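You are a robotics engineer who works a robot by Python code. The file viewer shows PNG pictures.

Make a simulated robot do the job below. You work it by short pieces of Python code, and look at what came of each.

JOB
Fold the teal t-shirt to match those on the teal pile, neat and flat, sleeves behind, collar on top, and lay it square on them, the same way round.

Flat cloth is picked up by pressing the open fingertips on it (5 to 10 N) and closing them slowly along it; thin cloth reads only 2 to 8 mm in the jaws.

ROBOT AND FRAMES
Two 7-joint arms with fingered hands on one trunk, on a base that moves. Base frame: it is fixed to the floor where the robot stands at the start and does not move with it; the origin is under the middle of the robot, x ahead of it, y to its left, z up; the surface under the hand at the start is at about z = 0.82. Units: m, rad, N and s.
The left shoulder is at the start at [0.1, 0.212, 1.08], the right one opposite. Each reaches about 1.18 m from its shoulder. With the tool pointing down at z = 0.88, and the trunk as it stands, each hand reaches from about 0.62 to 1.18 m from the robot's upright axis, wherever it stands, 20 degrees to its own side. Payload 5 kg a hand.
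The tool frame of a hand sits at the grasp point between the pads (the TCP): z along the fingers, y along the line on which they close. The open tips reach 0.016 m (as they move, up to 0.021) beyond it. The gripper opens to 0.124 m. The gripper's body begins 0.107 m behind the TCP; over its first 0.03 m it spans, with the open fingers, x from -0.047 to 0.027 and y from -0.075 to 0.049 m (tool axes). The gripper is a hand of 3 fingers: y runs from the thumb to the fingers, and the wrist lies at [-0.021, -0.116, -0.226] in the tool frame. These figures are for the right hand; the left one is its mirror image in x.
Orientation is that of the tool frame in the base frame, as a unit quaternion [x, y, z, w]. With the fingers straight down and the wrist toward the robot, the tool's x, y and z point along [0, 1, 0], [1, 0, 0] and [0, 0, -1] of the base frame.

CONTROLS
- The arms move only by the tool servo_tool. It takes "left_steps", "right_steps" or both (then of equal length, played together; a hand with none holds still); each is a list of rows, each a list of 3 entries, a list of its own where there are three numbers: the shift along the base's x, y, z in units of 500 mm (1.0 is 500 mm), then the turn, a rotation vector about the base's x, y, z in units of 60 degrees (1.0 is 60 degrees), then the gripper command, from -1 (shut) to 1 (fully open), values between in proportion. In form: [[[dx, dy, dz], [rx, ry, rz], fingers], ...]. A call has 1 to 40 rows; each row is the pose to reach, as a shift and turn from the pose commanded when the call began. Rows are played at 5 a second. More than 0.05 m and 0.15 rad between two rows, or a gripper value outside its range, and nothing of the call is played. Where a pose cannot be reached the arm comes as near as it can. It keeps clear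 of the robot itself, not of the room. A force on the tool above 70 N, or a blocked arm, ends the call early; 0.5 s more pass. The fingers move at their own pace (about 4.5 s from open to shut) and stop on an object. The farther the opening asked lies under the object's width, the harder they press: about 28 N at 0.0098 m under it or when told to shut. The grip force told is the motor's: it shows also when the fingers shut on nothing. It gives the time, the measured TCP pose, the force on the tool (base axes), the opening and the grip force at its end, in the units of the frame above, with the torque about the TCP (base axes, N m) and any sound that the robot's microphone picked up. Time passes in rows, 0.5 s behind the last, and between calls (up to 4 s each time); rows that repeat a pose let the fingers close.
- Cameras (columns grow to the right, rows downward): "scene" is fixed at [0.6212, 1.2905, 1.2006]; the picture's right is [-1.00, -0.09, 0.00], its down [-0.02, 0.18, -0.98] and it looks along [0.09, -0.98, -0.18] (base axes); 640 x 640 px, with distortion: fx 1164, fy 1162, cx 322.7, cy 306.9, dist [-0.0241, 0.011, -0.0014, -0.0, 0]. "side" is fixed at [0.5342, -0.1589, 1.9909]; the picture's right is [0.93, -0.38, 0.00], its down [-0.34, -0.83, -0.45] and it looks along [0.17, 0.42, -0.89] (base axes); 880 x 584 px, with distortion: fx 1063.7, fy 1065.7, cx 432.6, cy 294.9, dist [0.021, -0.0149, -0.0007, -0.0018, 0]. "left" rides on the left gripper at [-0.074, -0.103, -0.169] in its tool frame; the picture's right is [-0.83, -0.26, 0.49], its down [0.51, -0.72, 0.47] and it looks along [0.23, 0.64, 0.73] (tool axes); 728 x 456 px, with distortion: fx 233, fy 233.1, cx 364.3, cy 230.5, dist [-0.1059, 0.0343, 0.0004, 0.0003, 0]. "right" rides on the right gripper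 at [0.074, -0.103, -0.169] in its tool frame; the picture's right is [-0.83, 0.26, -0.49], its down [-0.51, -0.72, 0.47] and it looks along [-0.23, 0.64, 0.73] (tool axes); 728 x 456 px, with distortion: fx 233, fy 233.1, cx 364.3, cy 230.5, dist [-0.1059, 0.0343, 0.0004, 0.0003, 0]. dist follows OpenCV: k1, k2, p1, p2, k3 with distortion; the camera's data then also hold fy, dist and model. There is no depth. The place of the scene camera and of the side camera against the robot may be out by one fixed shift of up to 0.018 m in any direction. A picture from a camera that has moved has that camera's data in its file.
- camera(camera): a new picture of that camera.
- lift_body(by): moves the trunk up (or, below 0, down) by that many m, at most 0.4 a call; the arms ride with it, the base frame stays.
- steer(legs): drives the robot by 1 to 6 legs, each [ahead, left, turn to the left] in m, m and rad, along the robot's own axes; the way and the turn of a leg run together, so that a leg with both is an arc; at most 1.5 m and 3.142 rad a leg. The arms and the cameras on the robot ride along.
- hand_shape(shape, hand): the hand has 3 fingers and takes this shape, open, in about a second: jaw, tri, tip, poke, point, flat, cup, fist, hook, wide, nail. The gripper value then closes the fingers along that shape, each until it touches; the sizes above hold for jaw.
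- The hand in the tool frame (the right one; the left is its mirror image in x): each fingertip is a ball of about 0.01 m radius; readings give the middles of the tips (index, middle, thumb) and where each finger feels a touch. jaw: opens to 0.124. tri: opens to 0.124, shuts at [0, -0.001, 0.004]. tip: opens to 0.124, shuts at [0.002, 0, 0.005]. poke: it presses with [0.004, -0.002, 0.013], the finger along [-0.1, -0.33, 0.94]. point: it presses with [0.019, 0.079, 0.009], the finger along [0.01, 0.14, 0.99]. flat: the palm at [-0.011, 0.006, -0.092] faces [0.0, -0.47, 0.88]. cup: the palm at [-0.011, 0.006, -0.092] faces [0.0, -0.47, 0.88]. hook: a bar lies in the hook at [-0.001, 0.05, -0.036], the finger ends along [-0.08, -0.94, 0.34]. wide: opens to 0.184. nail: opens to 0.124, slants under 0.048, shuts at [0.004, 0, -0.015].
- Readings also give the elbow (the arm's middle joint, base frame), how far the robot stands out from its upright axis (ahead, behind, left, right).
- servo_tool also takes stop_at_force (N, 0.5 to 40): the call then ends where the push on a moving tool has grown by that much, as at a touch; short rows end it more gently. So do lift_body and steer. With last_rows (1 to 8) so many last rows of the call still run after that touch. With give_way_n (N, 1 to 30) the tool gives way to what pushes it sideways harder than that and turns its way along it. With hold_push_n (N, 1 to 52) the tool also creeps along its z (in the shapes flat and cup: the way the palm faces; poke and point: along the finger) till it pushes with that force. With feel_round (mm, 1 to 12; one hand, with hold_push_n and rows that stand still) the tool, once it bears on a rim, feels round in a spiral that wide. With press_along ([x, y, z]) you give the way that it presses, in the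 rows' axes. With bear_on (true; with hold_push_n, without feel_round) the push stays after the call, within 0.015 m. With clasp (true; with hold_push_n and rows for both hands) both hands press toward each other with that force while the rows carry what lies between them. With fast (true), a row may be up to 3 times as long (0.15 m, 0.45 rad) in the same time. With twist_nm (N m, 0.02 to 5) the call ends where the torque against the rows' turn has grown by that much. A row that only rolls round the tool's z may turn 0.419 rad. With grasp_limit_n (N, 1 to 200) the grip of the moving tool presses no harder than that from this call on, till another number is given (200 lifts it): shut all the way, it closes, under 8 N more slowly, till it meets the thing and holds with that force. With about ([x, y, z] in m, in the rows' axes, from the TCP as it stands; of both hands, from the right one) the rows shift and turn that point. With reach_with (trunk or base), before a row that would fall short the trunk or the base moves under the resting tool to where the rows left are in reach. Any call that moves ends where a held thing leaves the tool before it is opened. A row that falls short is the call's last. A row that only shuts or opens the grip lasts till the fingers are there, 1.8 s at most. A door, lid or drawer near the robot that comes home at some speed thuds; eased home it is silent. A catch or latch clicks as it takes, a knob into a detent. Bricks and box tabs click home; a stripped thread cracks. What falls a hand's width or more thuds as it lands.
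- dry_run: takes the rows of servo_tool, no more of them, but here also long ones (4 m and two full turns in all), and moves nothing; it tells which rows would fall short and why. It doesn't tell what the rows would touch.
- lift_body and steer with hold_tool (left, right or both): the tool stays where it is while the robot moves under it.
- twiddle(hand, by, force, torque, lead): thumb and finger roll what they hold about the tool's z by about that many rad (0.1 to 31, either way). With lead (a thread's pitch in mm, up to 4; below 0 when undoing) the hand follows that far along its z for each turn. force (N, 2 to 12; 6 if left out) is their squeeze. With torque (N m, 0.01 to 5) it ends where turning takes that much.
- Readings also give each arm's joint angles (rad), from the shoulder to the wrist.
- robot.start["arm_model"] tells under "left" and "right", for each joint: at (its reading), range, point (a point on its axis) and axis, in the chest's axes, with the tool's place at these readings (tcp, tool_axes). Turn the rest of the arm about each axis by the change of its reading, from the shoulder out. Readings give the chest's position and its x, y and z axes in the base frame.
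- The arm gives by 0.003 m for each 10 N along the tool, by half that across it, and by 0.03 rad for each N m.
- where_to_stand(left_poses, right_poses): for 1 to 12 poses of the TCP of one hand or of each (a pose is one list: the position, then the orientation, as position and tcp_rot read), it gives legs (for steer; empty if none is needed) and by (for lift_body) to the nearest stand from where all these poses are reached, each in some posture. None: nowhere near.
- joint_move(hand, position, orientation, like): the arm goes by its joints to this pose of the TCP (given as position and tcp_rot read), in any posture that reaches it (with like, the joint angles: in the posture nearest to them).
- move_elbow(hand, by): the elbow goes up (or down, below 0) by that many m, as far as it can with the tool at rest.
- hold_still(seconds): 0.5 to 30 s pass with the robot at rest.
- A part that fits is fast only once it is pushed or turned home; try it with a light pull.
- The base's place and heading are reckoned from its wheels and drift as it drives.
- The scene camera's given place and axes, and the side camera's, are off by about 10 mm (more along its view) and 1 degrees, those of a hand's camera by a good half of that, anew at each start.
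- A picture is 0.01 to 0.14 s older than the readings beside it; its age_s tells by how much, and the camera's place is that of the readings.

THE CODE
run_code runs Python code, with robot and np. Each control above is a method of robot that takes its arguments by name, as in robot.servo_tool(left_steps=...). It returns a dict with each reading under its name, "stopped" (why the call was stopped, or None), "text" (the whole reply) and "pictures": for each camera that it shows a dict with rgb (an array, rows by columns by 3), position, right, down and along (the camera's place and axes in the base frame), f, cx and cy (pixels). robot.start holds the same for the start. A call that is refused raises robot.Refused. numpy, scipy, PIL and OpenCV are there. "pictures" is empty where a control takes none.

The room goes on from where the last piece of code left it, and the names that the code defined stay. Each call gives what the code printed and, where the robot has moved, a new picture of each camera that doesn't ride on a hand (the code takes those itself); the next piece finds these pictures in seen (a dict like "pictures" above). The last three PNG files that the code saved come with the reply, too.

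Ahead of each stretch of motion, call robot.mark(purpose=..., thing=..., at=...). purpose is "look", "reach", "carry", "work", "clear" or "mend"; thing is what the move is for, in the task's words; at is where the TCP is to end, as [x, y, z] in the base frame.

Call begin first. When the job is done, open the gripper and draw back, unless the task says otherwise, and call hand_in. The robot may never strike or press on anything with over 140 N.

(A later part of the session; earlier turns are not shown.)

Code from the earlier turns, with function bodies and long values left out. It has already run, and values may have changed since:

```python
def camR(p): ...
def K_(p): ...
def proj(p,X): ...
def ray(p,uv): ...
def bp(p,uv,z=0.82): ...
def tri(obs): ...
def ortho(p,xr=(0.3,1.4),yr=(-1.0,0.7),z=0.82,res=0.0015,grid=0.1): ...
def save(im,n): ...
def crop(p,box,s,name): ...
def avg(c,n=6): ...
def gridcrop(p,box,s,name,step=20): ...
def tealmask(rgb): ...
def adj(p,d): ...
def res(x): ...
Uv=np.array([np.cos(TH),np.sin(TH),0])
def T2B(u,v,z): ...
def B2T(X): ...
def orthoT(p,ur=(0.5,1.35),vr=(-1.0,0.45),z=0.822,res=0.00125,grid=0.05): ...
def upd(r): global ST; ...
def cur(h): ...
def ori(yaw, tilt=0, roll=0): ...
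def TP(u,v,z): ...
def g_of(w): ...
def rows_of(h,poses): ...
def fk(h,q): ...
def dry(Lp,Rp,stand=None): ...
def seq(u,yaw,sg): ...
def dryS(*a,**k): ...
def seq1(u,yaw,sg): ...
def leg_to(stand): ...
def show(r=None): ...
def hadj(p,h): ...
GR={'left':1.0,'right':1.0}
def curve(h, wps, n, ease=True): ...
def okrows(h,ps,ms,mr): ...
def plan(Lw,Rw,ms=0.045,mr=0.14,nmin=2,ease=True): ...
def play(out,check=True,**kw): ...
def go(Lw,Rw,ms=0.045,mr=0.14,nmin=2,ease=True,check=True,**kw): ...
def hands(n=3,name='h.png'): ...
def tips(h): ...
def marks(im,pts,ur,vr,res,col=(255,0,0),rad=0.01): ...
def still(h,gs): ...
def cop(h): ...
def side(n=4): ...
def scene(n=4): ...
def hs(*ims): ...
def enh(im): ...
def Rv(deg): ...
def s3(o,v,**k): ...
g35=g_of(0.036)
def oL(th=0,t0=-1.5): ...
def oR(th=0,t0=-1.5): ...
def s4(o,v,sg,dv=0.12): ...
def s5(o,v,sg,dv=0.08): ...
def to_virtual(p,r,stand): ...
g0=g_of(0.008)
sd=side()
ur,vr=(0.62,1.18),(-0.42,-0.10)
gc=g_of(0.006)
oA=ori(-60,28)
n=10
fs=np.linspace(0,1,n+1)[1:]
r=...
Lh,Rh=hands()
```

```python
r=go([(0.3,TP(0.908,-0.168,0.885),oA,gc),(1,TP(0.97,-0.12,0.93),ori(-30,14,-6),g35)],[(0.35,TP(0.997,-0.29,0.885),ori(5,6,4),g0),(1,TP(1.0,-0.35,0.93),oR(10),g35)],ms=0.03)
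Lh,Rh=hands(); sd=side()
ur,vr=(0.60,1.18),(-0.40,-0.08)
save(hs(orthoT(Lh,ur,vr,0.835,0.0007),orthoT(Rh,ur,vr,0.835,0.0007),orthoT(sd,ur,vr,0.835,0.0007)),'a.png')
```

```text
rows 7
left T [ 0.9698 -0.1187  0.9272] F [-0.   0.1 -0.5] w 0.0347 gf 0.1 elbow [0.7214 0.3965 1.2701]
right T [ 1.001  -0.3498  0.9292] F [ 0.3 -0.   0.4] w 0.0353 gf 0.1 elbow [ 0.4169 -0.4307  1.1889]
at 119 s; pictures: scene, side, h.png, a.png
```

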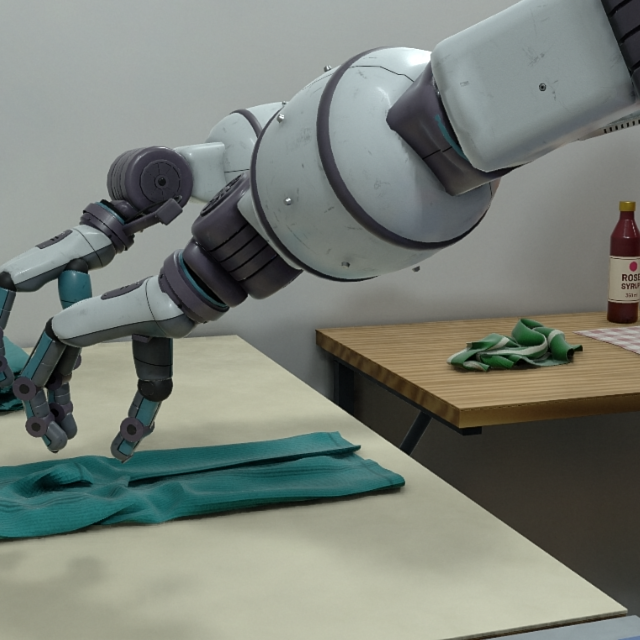

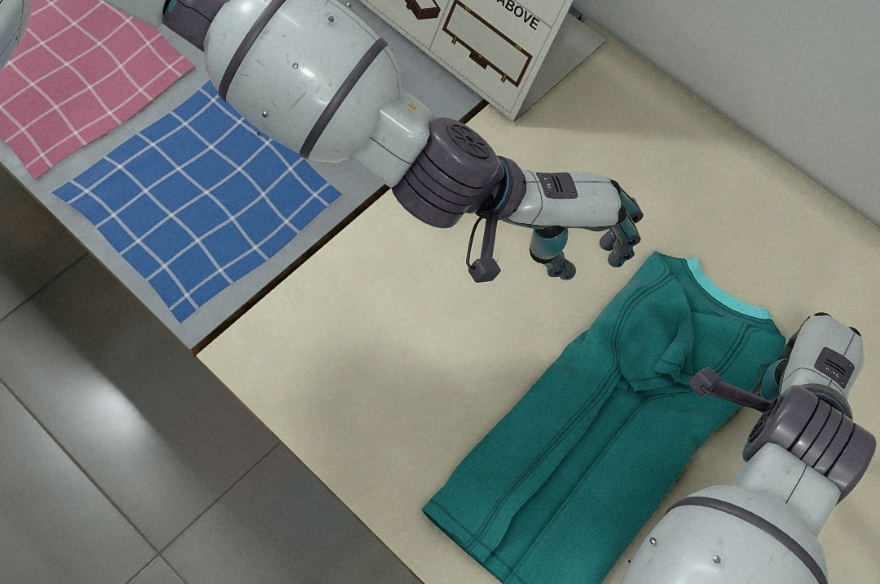

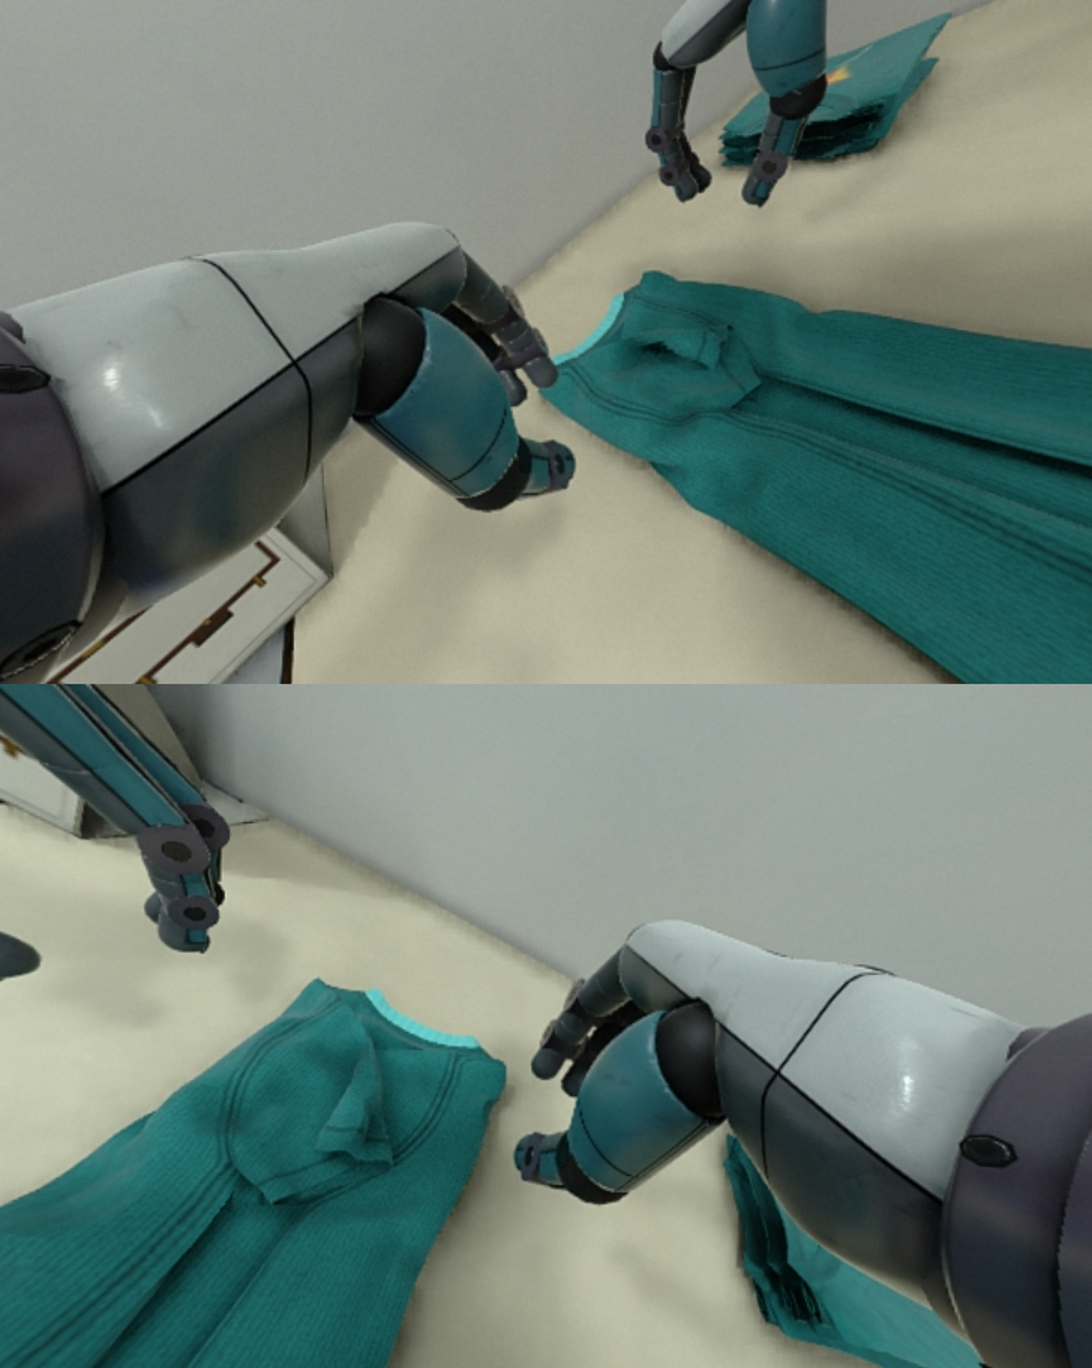

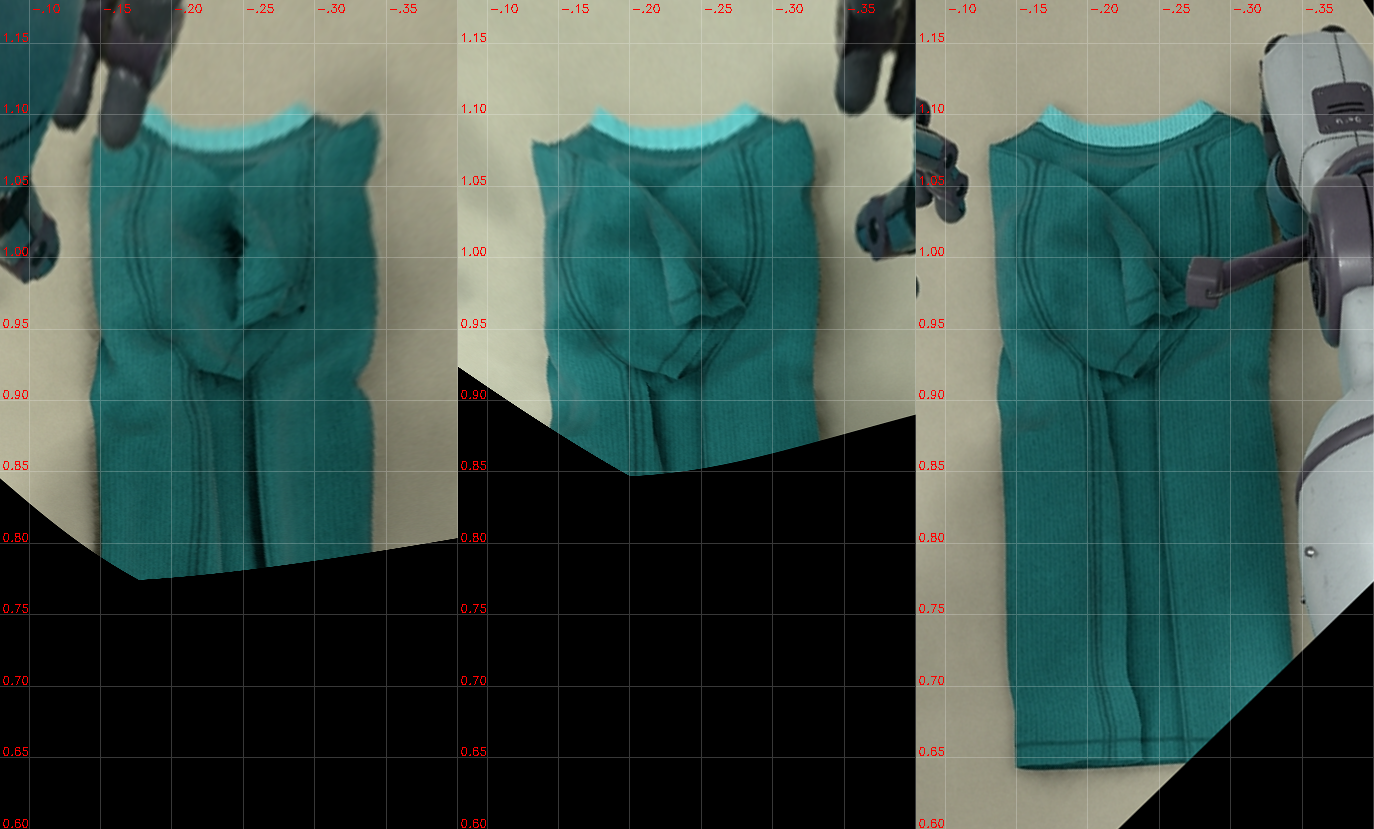

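```python
gridcrop(Lh,(400,180,530,290),8,'a.png',10); gridcrop(Rh,(160,220,290,360),7,'b.png',10); sc=scene(); gridcrop(sc,(0,430,200,545),6,'c.png',10)
```

```text
at 119 s; pictures: a.png, b.png, c.png
```

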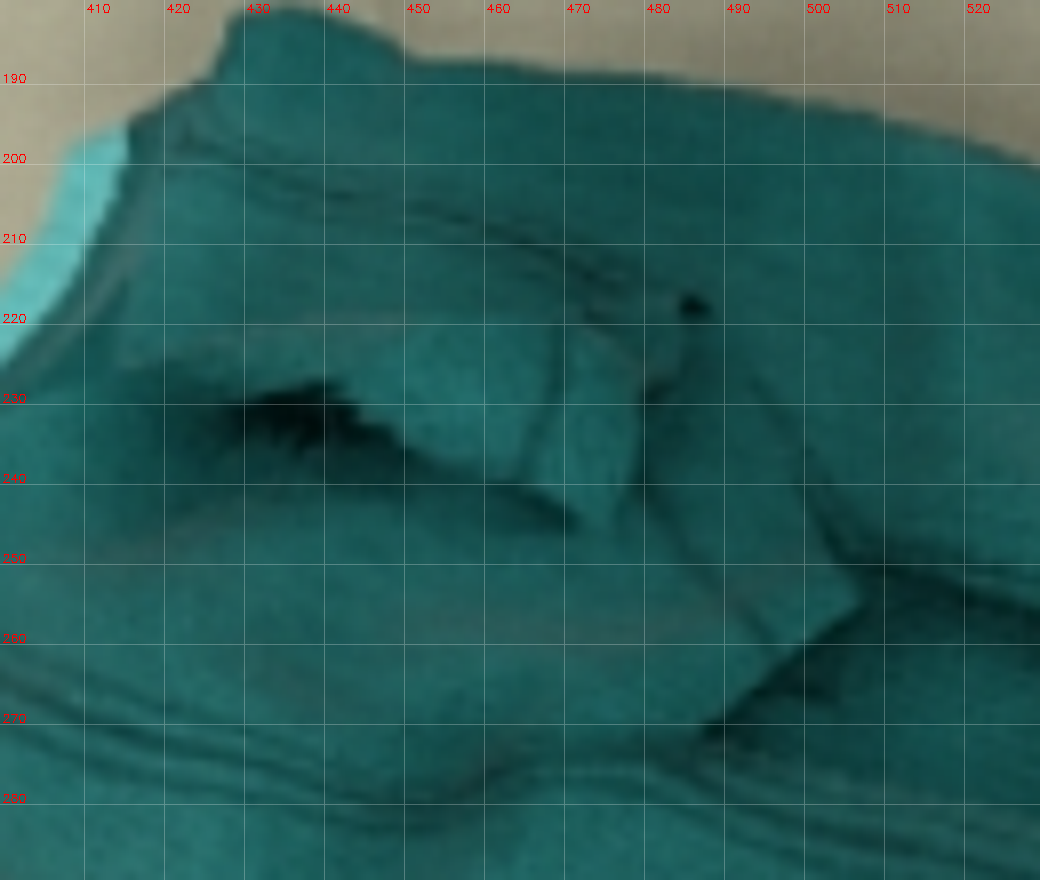

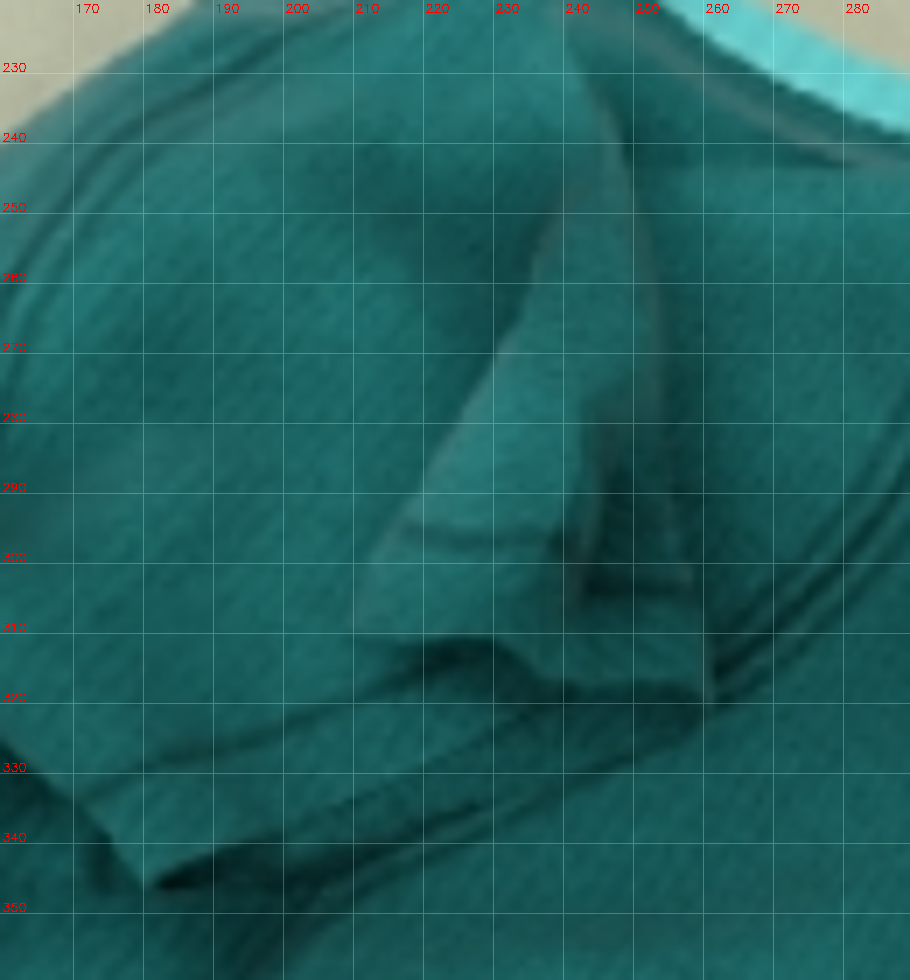

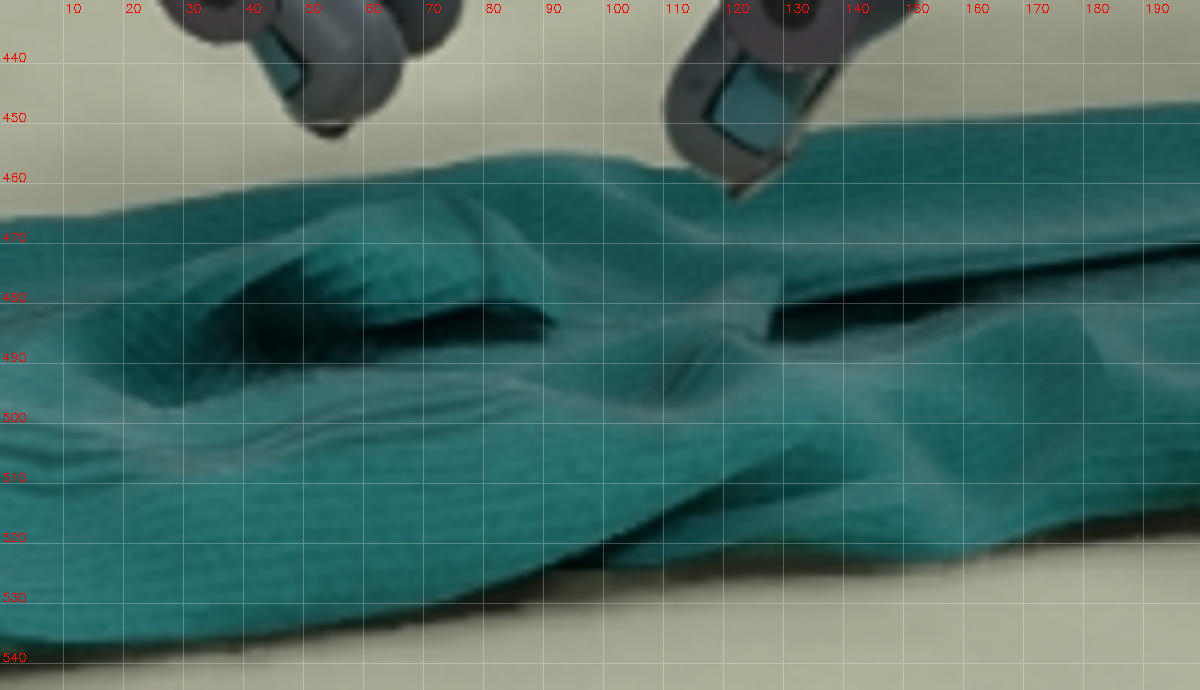

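```python
robot.mark(purpose='mend',thing='teal t-shirt',at=TP(0.979,-0.261,0.848).tolist())
oS=ori(-75,1.5)
r=go([(0.7,TP(0.972,-0.228,0.885),oS,g35),(1,TP(0.972,-0.238,0.852),oS,g35)],[(1,TP(1.01,-0.42,0.94),oR(14),g35)],ms=0.03)
r=upd(robot.servo_tool(left_steps=still('left',[g35]*6),hold_push_n=4,bear_on=True)); show(r); print(cop('left'))
yS=ori(-75).apply([0,1,0]); fs=list(np.linspace(0,1,11)[1:])+[1,1]
r=upd(robot.servo_tool(left_steps=[[(yS*0.025*f/0.5).tolist(),[0,0,0],g_of(0.036+0.05*f)] for f in fs],hold_push_n=4)); GR['left']=g_of(0.086); show(r); print(cop('left'))
r=go([(0.4,TP(0.98,-0.258,0.885),oS,GR['left']),(1,TP(1.02,-0.19,0.925),ori(-35,0,-5),g_of(0.05))],None,ms=0.03)
Lh,Rh=hands(); sd=side()
ur,vr=(0.60,1.18),(-0.40,-0.08)
save(hs(orthoT(Lh,ur,vr,0.835,0.0007),orthoT(Rh,ur,vr,0.835,0.0007),orthoT(sd,ur,vr,0.835,0.0007)),'a.png')
```

```text
rows 10
left T [ 0.9718 -0.2389  0.8522] F [0.2 0.5 0.3] w 0.0351 gf 0.0 elbow [0.7809 0.2353 1.2749]
right T [ 1.0102 -0.4199  0.9397] F [ 0.5 -0.1  0.2] w 0.0355 gf 0.1 elbow [ 0.4175 -0.4297  1.1872]
left T [ 0.9718 -0.2384  0.8471] F [0.6 0.6 3.5] w 0.036 gf 0.0 elbow [0.7805 0.2344 1.272 ]
right T [ 1.0098 -0.4206  0.94  ] F [ 0.5 -0.   0.7] w 0.0355 gf 0.0 elbow [ 0.4169 -0.4309  1.1871]
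[-0.0199 -0.0011]
left T [ 0.9783 -0.2621  0.8459] F [-0.2  1.5  5.7] w 0.0758 gf 6.5 elbow [0.7836 0.2099 1.2661]
right T [ 1.0096 -0.4203  0.9403] F [ 0.4 -0.2  0.8] w 0.0355 gf 0.0 elbow [ 0.4174 -0.4297  1.1872]
[-0.0074 -0.0428]
rows 10
left T [ 1.0205 -0.191   0.9236] F [0. 0. 0.] w 0.0482 gf 0.0 elbow [0.7747 0.2769 1.3231]
right T [ 1.01   -0.4213  0.9401] F [ 0.1 -0.2  0.4] w 0.0355 gf 0.1 elbow [ 0.417  -0.4307  1.1869]
at 129 s; pictures: scene, side, h.png, a.png
```

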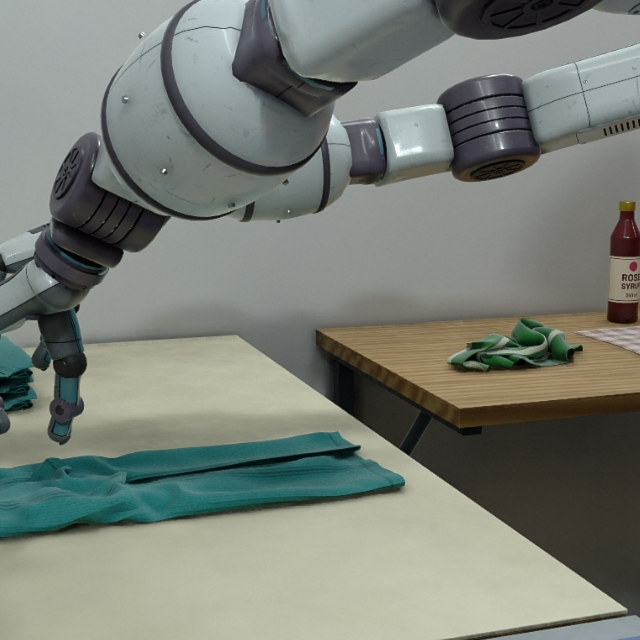

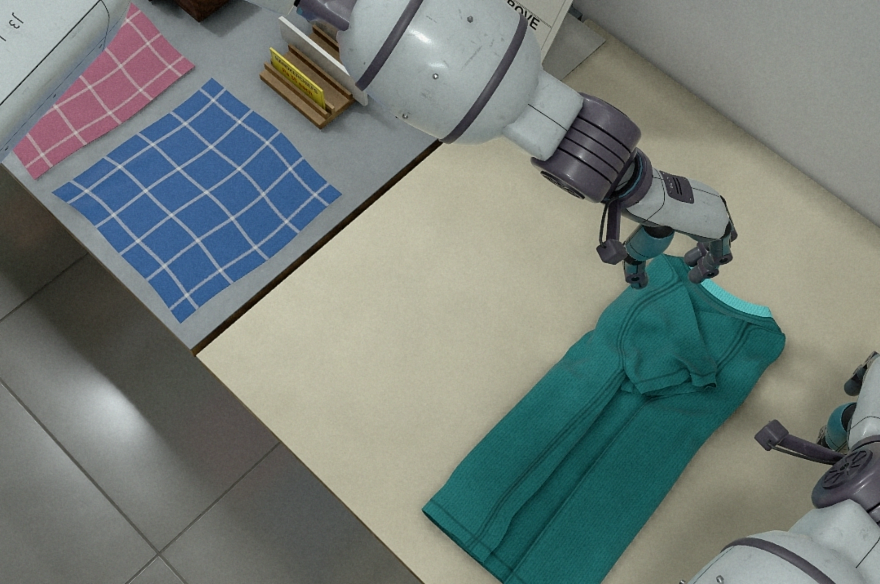

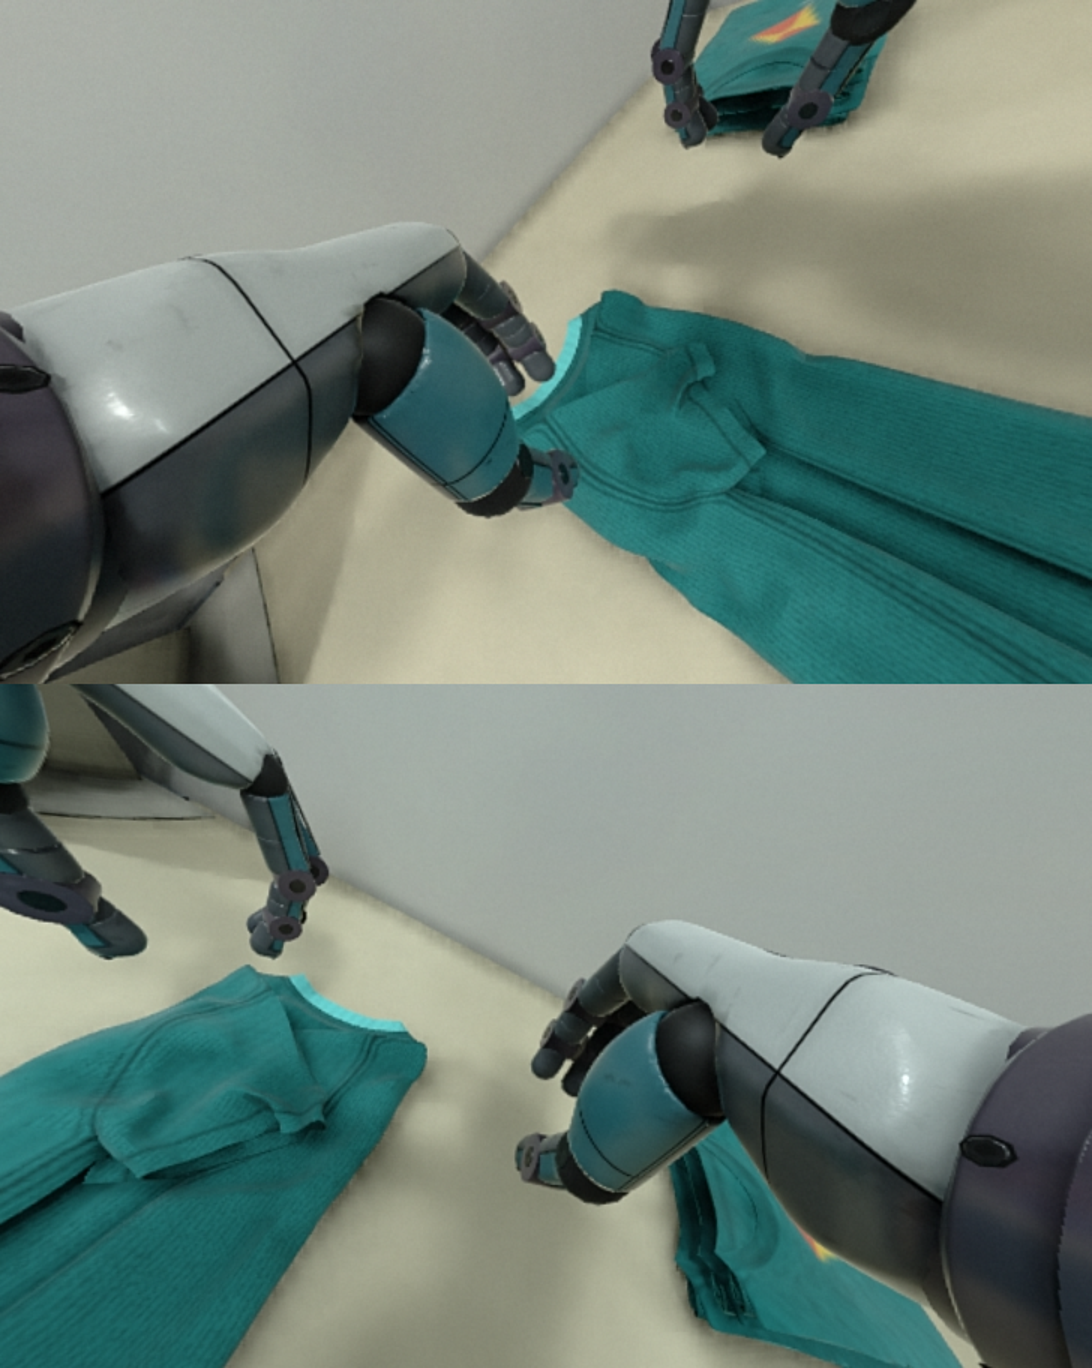

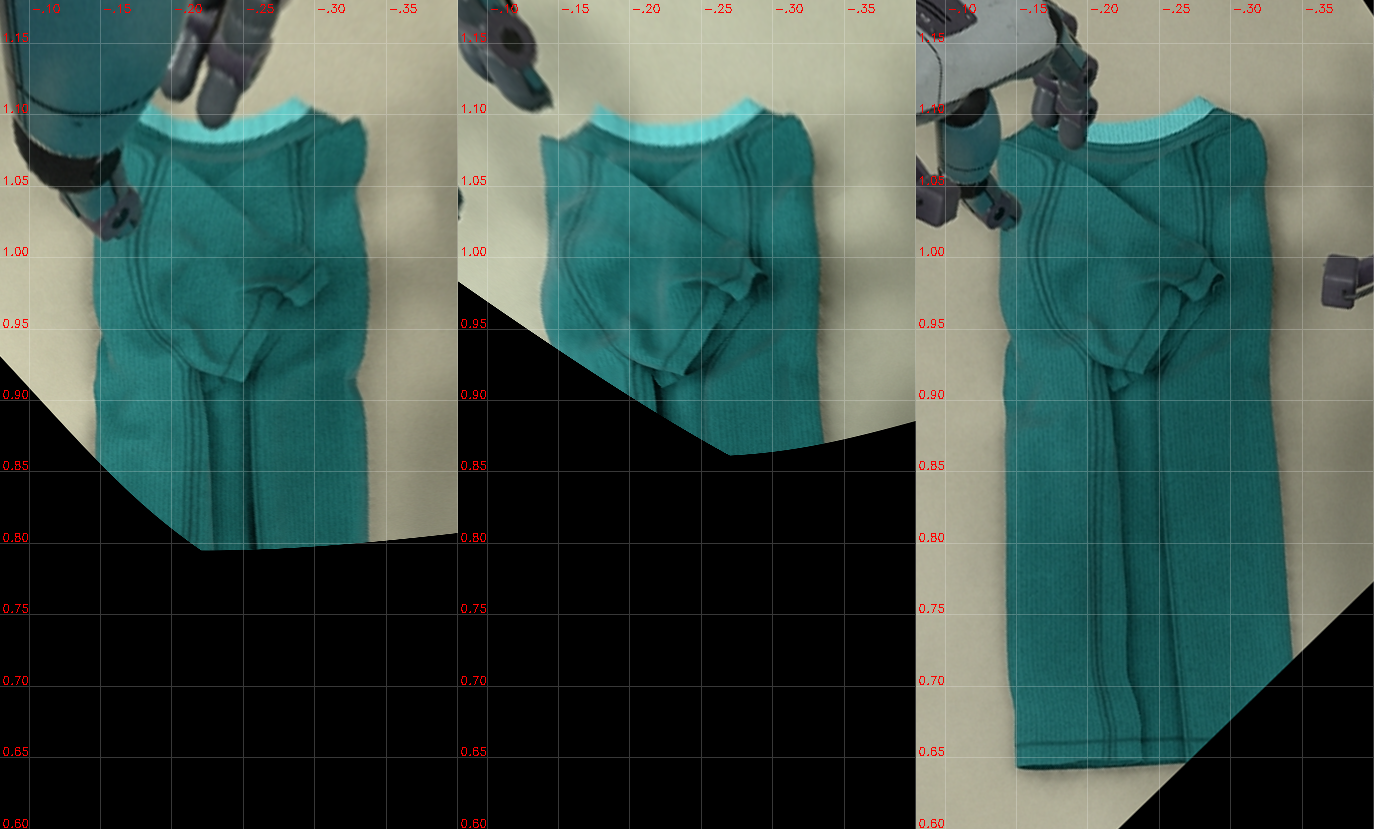

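```python
def s6(o,v,sg,dv=0.10):
    og=lambda th: ori(sg*12,th,0)
    return [(TP(1.06,v,0.90),o(0),-1),(TP(1.07,v,0.84),o(0),-1),(TP(1.0,v,0.97),o(6),-1),(TP(0.88,v,1.02),o(14),-1),(TP(0.78,v,0.94),o(28),-1),(TP(0.685,v,0.86),o(40),-1),(TP(0.64,v,0.90),o(30),-1),(TP(0.68,v,0.85),o(0),-1),
            (TP(0.60,v+dv,0.85),o(0),-1),(TP(0.55,v+dv,0.83),og(45),-1),(TP(0.572,v+dv,0.82),og(60),-1),(TP(0.68,v+dv,0.92),og(50),-1),(TP(0.82,v+dv,1.08),og(40),-1)]
for stand in [(0.14,0.02,-28),(0.14,0.02,-22),(0.14,0.02,-15),(0.12,0.0,-18),(0.10,-0.02,-10)]:
    print(stand,dryS(s6(oL,-0.165,-1),s6(oR,-0.305,1),stand))
```

```text
(0.14, 0.02, -28) right hand would fall short: row 2 (row 2: the arm is stretched; short by 0.028 m and 0.0 rad; another posture of the arm reaches the last pose; with reach_with the robot looks for a place from which the rows are in reach)
(0.14, 0.02, -22) every row is in reach
(0.14, 0.02, -15) every row is in reach
(0.12, 0.0, -18) every row is in reach
(0.1, -0.02, -10) every row is in reach
at 129 s; pictures: scene, side
```

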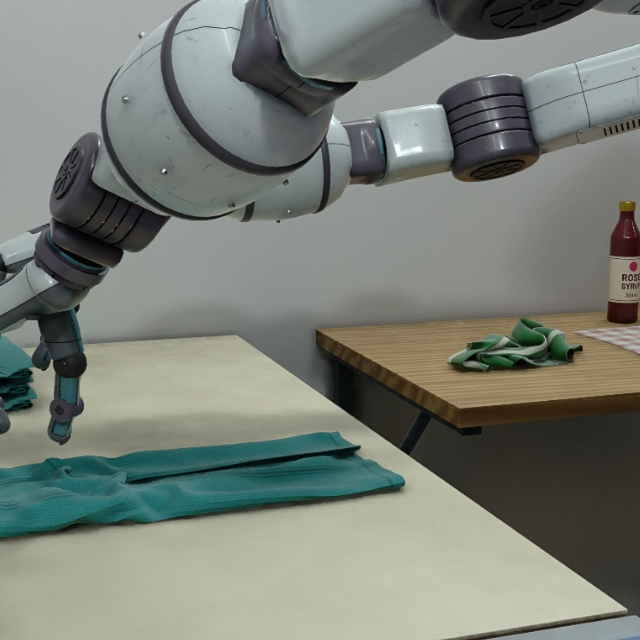

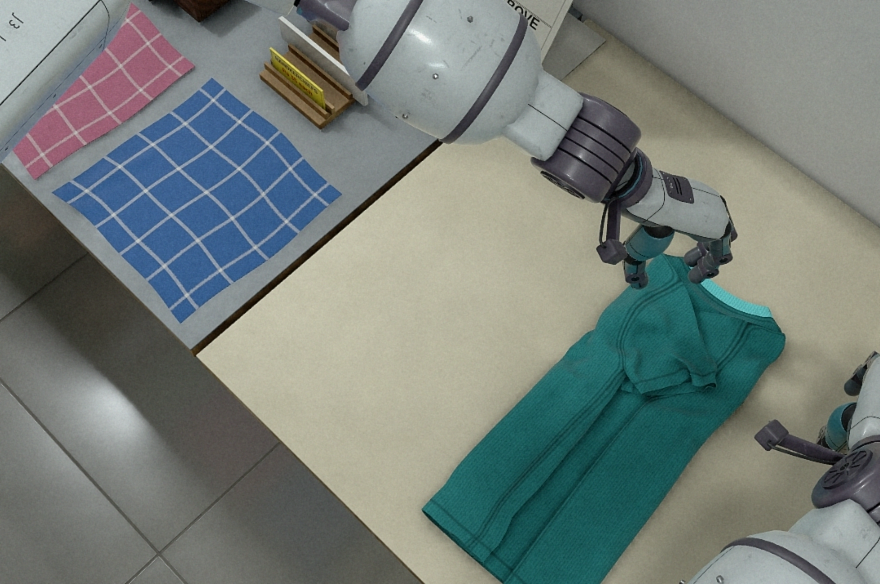

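```python
robot.mark(purpose='reach',thing='teal t-shirt',at=TP(1.06,-0.165,0.85).tolist())
r=upd(robot.steer(legs=[leg_to((0.14,0.02,-17))],hold_tool='both')); show(r); print(r['robot x, y, heading'])
g45=g_of(0.045)
r=go([(0.6,TP(1.052,-0.168,0.89),oL(),g45),(1,TP(1.060,-0.165,0.866),oL(),g45)],
     [(0.6,TP(1.055,-0.32,0.90),oR(3),g45),(1,TP(1.066,-0.301,0.866),oR(),g45)],ms=0.035)
Lh,Rh=hands()
ur,vr=(0.93,1.15),(-0.39,-0.07)
a=marks(orthoT(Lh,ur,vr,0.833,0.0005),tips('left'),ur,vr,0.0005)
b=marks(orthoT(Rh,ur,vr,0.833,0.0005),tips('right'),ur,vr,0.0005)
save(hs(a,b),'a.png')
```

```text
left T [ 1.0197 -0.1911  0.9234] F [0.1 0.  0. ] w 0.0504 gf 0.0 elbow [0.722  0.2555 1.306 ]
right T [ 1.0097 -0.4207  0.9395] F [ 0.1 -0.   0.4] w 0.0355 gf 0.0 elbow [ 0.4211 -0.5492  1.1991]
[0.117, 0.0716, 0.128]
rows 8
left T [ 1.0593 -0.1651  0.8662] F [ 0.1  0.  -0.1] w 0.0452 gf 0.1 elbow [0.7213 0.2251 1.2701]
right T [ 1.0663 -0.301   0.8655] F [0.  0.3 0.4] w 0.045 gf 0.1 elbow [ 0.5278 -0.4042  1.179 ]
at 135 s; pictures: scene, side, h.png, a.png
```

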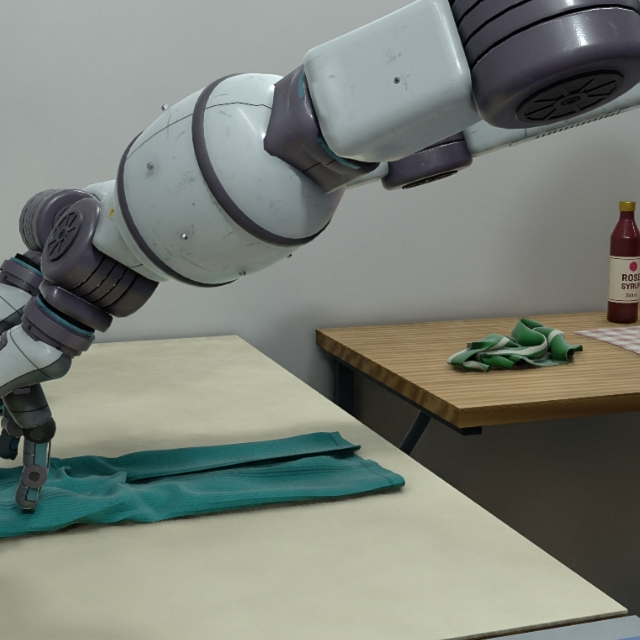

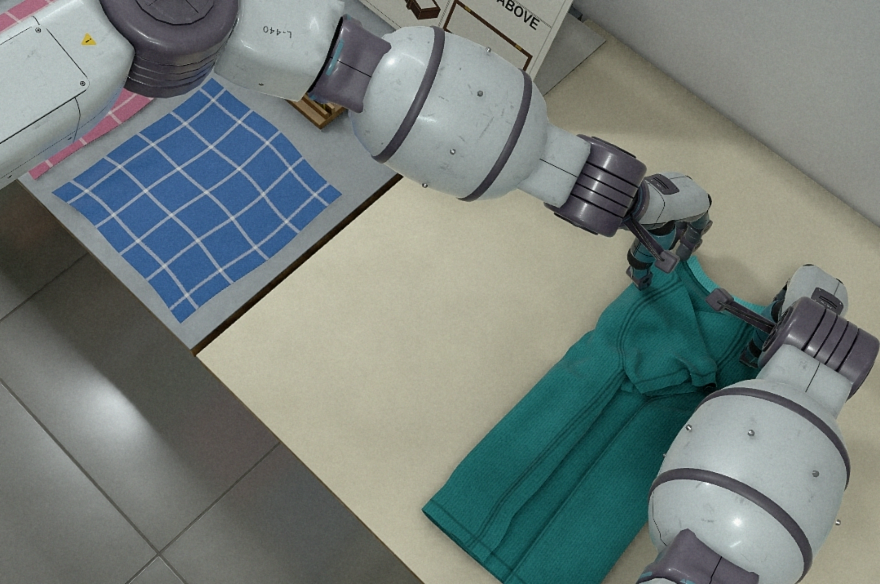

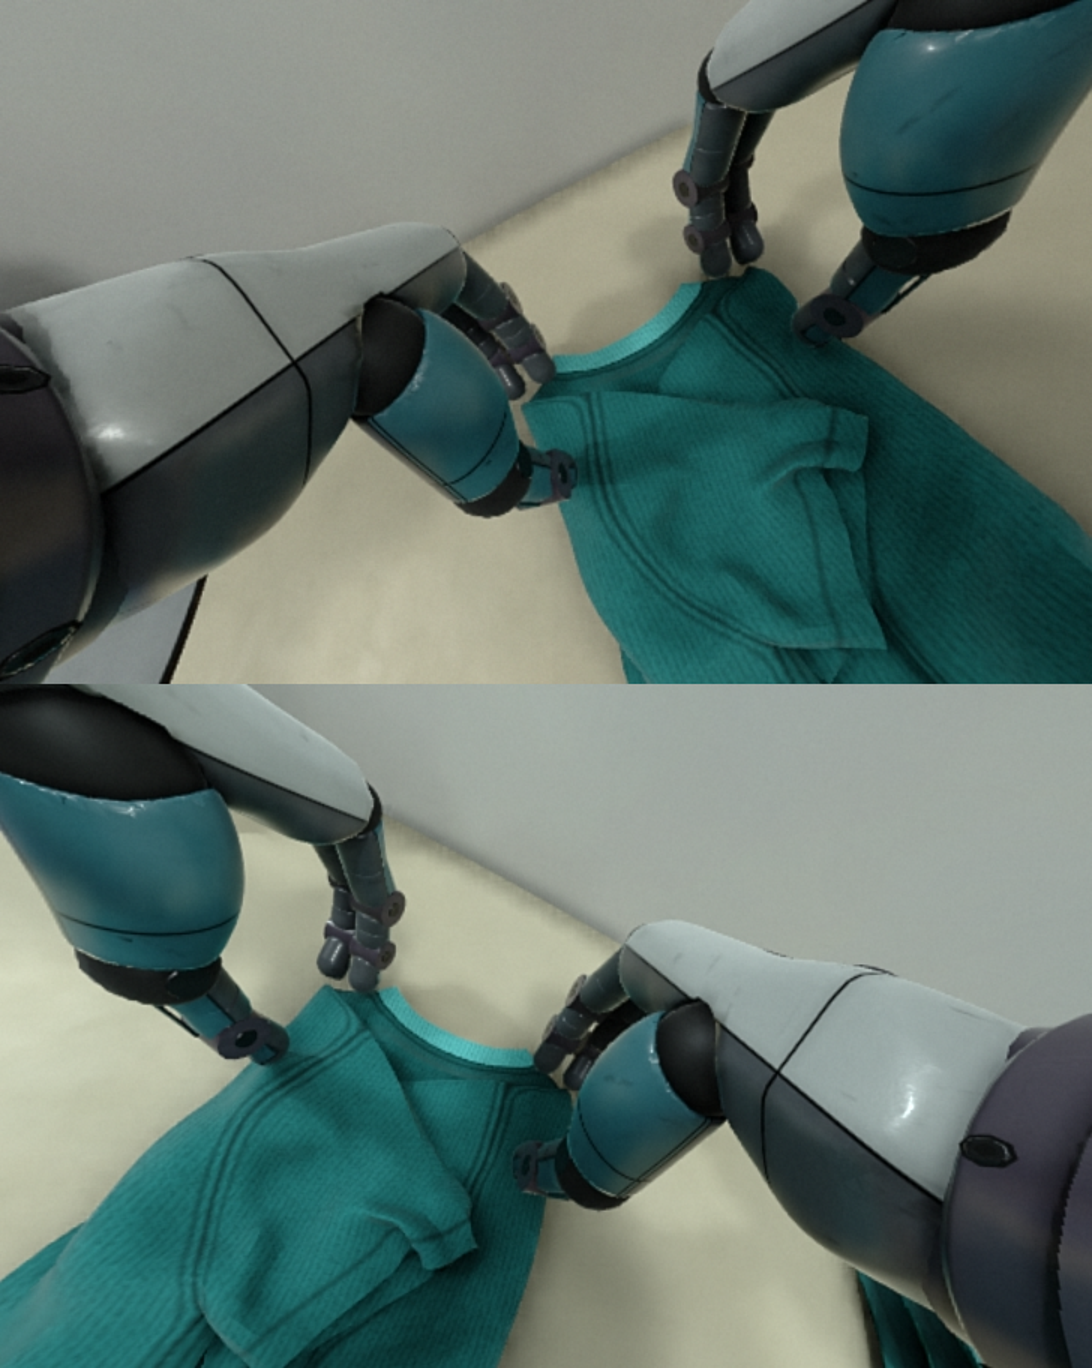

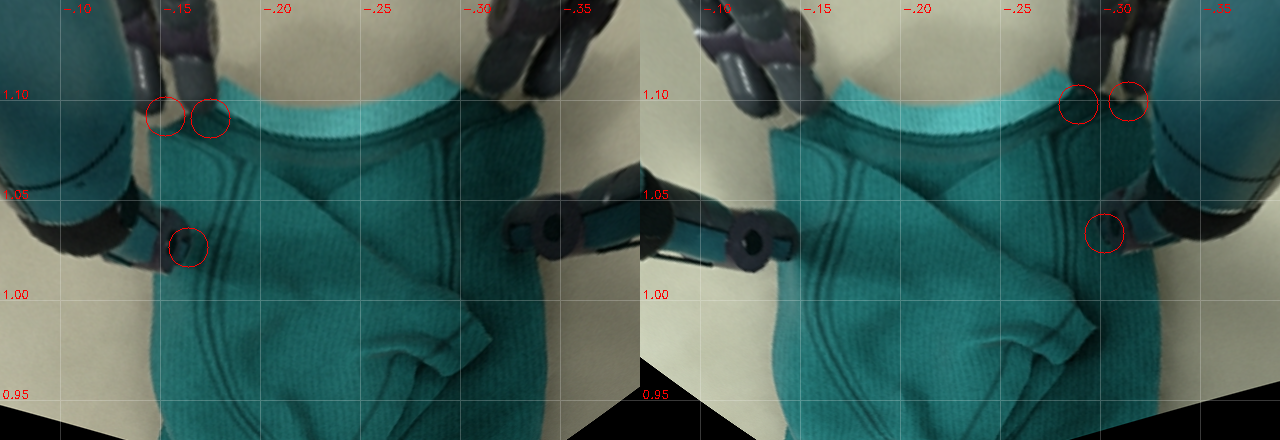

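```python
vL,vR=-0.168,-0.301
r=go([(1,TP(1.062,vL,0.848),oL(0,-1),g45)],[(1,TP(1.069,vR,0.845),oR(0,-1),g45)],nmin=3,check=False)
r=upd(robot.servo_tool(left_steps=still('left',[g45]*6),right_steps=still('right',[g45]*6),hold_push_n=8,bear_on=True)); show(r); print(cop('left'),cop('right'))
robot.mark(purpose='work',thing='teal t-shirt',at=TP(1.058,vL,0.845).tolist())
fs=list(np.linspace(0,1,11)[1:])+[1,1]
rows=[[(Uv*(-0.005*f)/0.5).tolist(),[0,0,0],float(g45+(-1-g45)*f)] for f in fs]
r=upd(robot.servo_tool(left_steps=rows,right_steps=rows,hold_push_n=8)); GR['left']=GR['right']=-1; show(r); print(r['left_fingertips'],r['right_fingertips'])
Lh,Rh=hands(); sd=side()
save(orthoT(sd,(0.58,1.15),(-0.40,-0.08),0.83,0.0007),'a.png')
```

```text
rows 3
left T [ 1.0626 -0.1684  0.8484] F [-0.1  0.3  0.6] w 0.0452 gf 0.0 elbow [0.7196 0.217  1.2572]
right T [ 1.0689 -0.3006  0.8456] F [ 0.6 -0.1  0.2] w 0.0452 gf 0.0 elbow [ 0.5303 -0.3923  1.1697]
left T [ 1.0623 -0.1687  0.8481] F [0.7 0.1 8.8] w 0.0448 gf 0.0 elbow [0.7195 0.216  1.255 ]
right T [ 1.0687 -0.2993  0.8417] F [ 1.3 -1.3  7.7] w 0.0464 gf 0.2 elbow [ 0.5303 -0.3888  1.167 ]
[0.0132 0.0286] [-0.016  -0.0009]
left T [ 1.058  -0.1696  0.8449] F [0.9 0.3 9. ] w 0.0076 gf 27.5 elbow [0.7187 0.2175 1.2529]
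right T [ 1.0642 -0.2989  0.8401] F [ 1.5 -0.1  7.7] w 0.0074 gf 27.8 elbow [ 0.5261 -0.3958  1.165 ]
[[-0.0082, 0.0129, 0.0047], [0.0165, 0.0116, 0.0029], [-0.0005, -0.0056, 0.0005]] [[0.01, 0.0121, 0.0033], [-0.0162, 0.0113, 0.0029], [0.0018, -0.0068, 0.0005]]
at 143 s; pictures: scene, side, h.png, a.png
```

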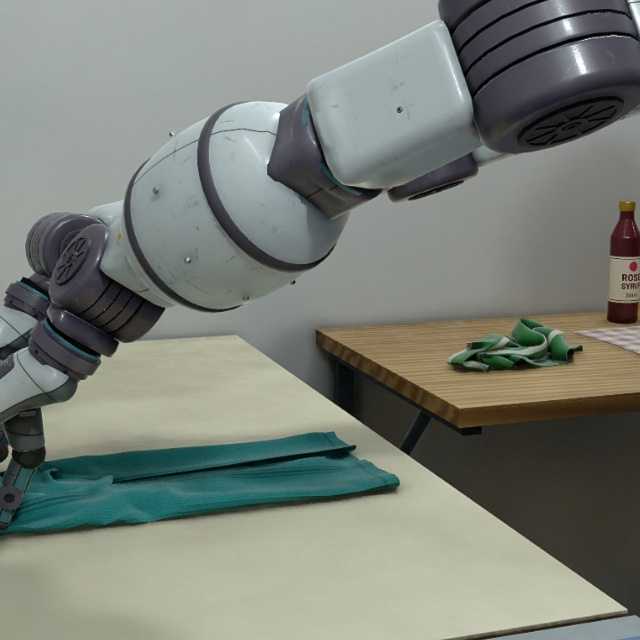

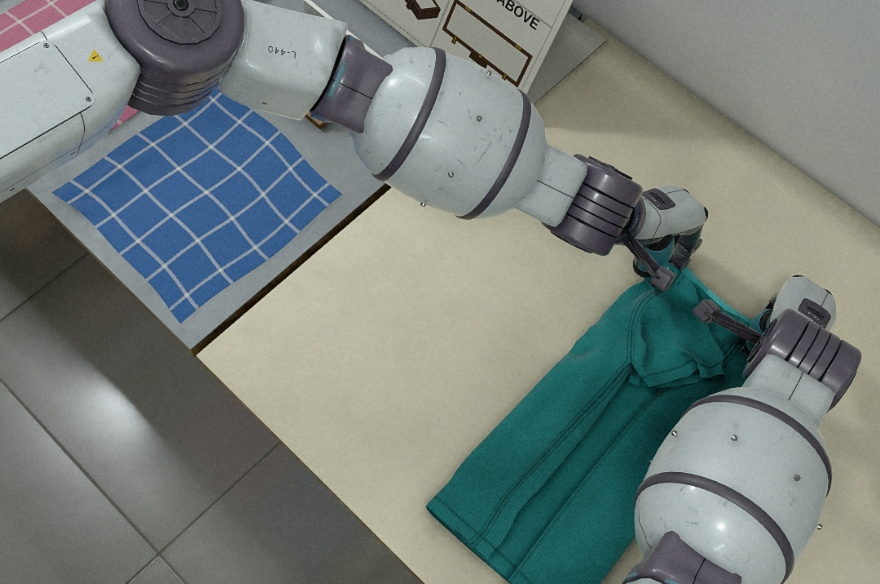

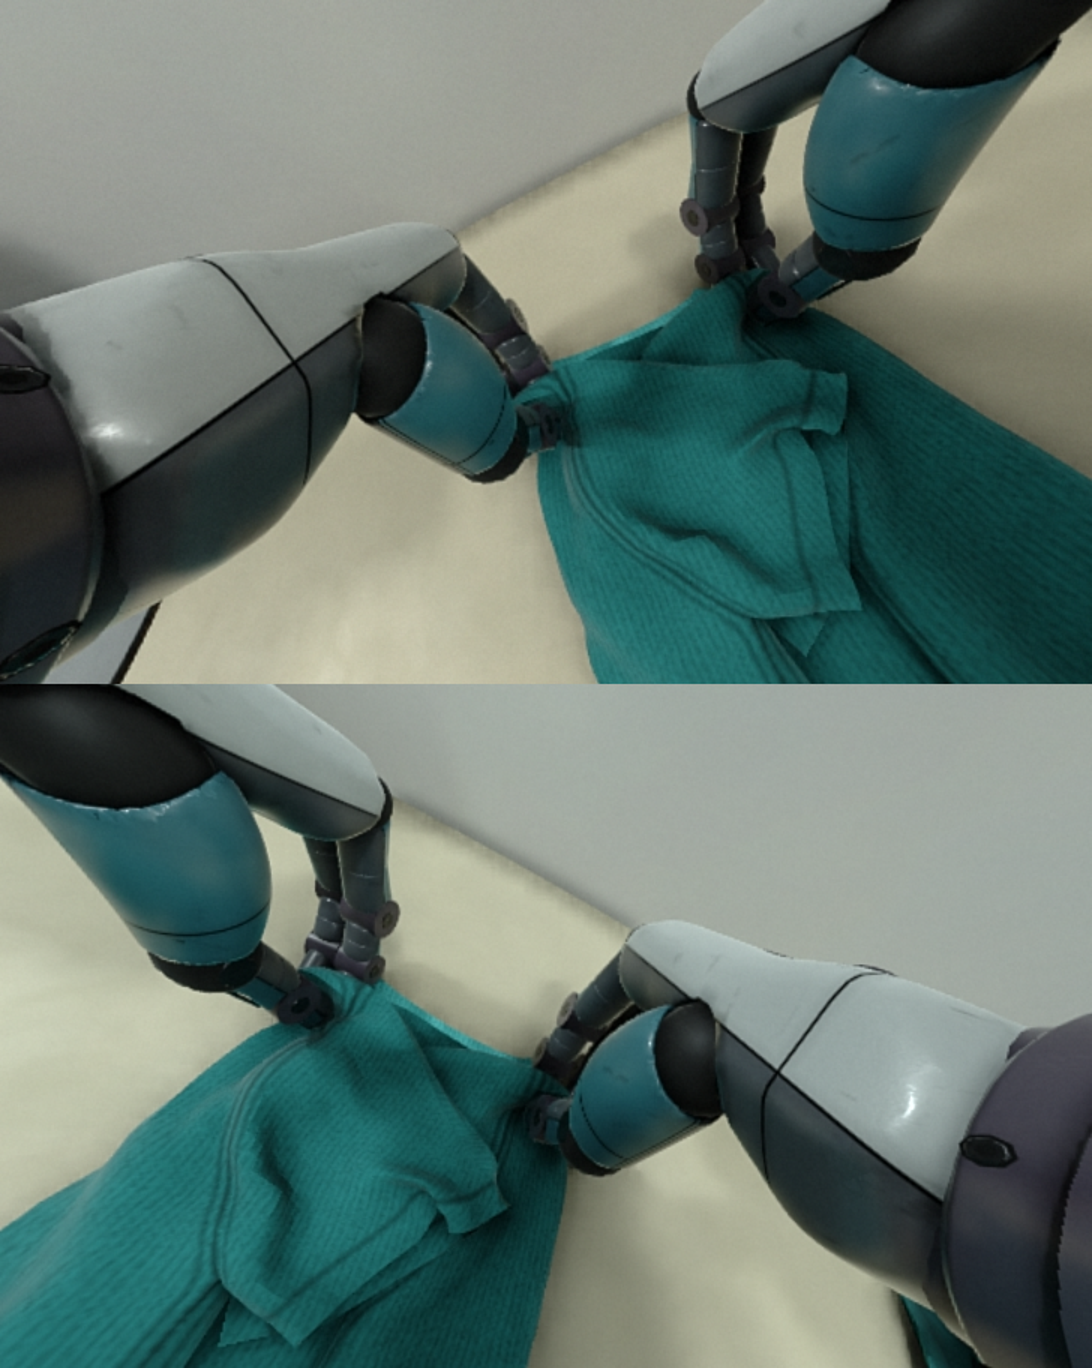

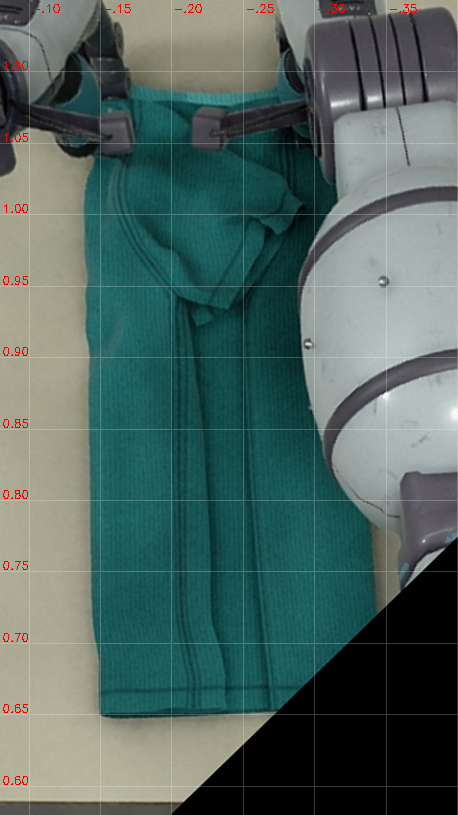

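```python
robot.mark(purpose='work',thing='teal t-shirt',at=TP(0.71,-0.184,0.865).tolist())
W=[(0.14,1.04,0.908,0,3),(0.32,0.988,0.972,-0.002,8),(0.50,0.91,1.006,-0.005,14),(0.66,0.84,0.978,-0.008,21),(0.83,0.778,0.925,-0.011,28),(1,0.725,0.888,-0.014,35)]
Lw=[(t,TP(u,-0.169+dv,z+0.004),oL(th,-1),-1) for t,u,z,dv,th in W]
Rw=[(t,TP(u+0.005,-0.301+dv,z),oR(th,-1),-1) for t,u,z,dv,th in W]
r=go(Lw,Rw,ms=0.066,mr=0.2,fast=True)
Lh,Rh=hands(); sd=side(); sc=scene()
save(orthoT(sd,(0.55,1.0),(-0.42,-0.08),0.835,0.0005),'a.png')
```

```text
rows 9
left T [ 0.7245 -0.1823  0.8867] F [-0.3 -0.1  0. ] w 0.0038 gf 27.4 elbow [0.7149 0.2017 1.227 ]
right T [ 0.7291 -0.3147  0.8826] F [0.5 0.6 0.5] w 0.0045 gf 28.2 elbow [ 0.1698 -0.6282  1.1209]
at 145 s; pictures: scene, side, h.png, a.png
```

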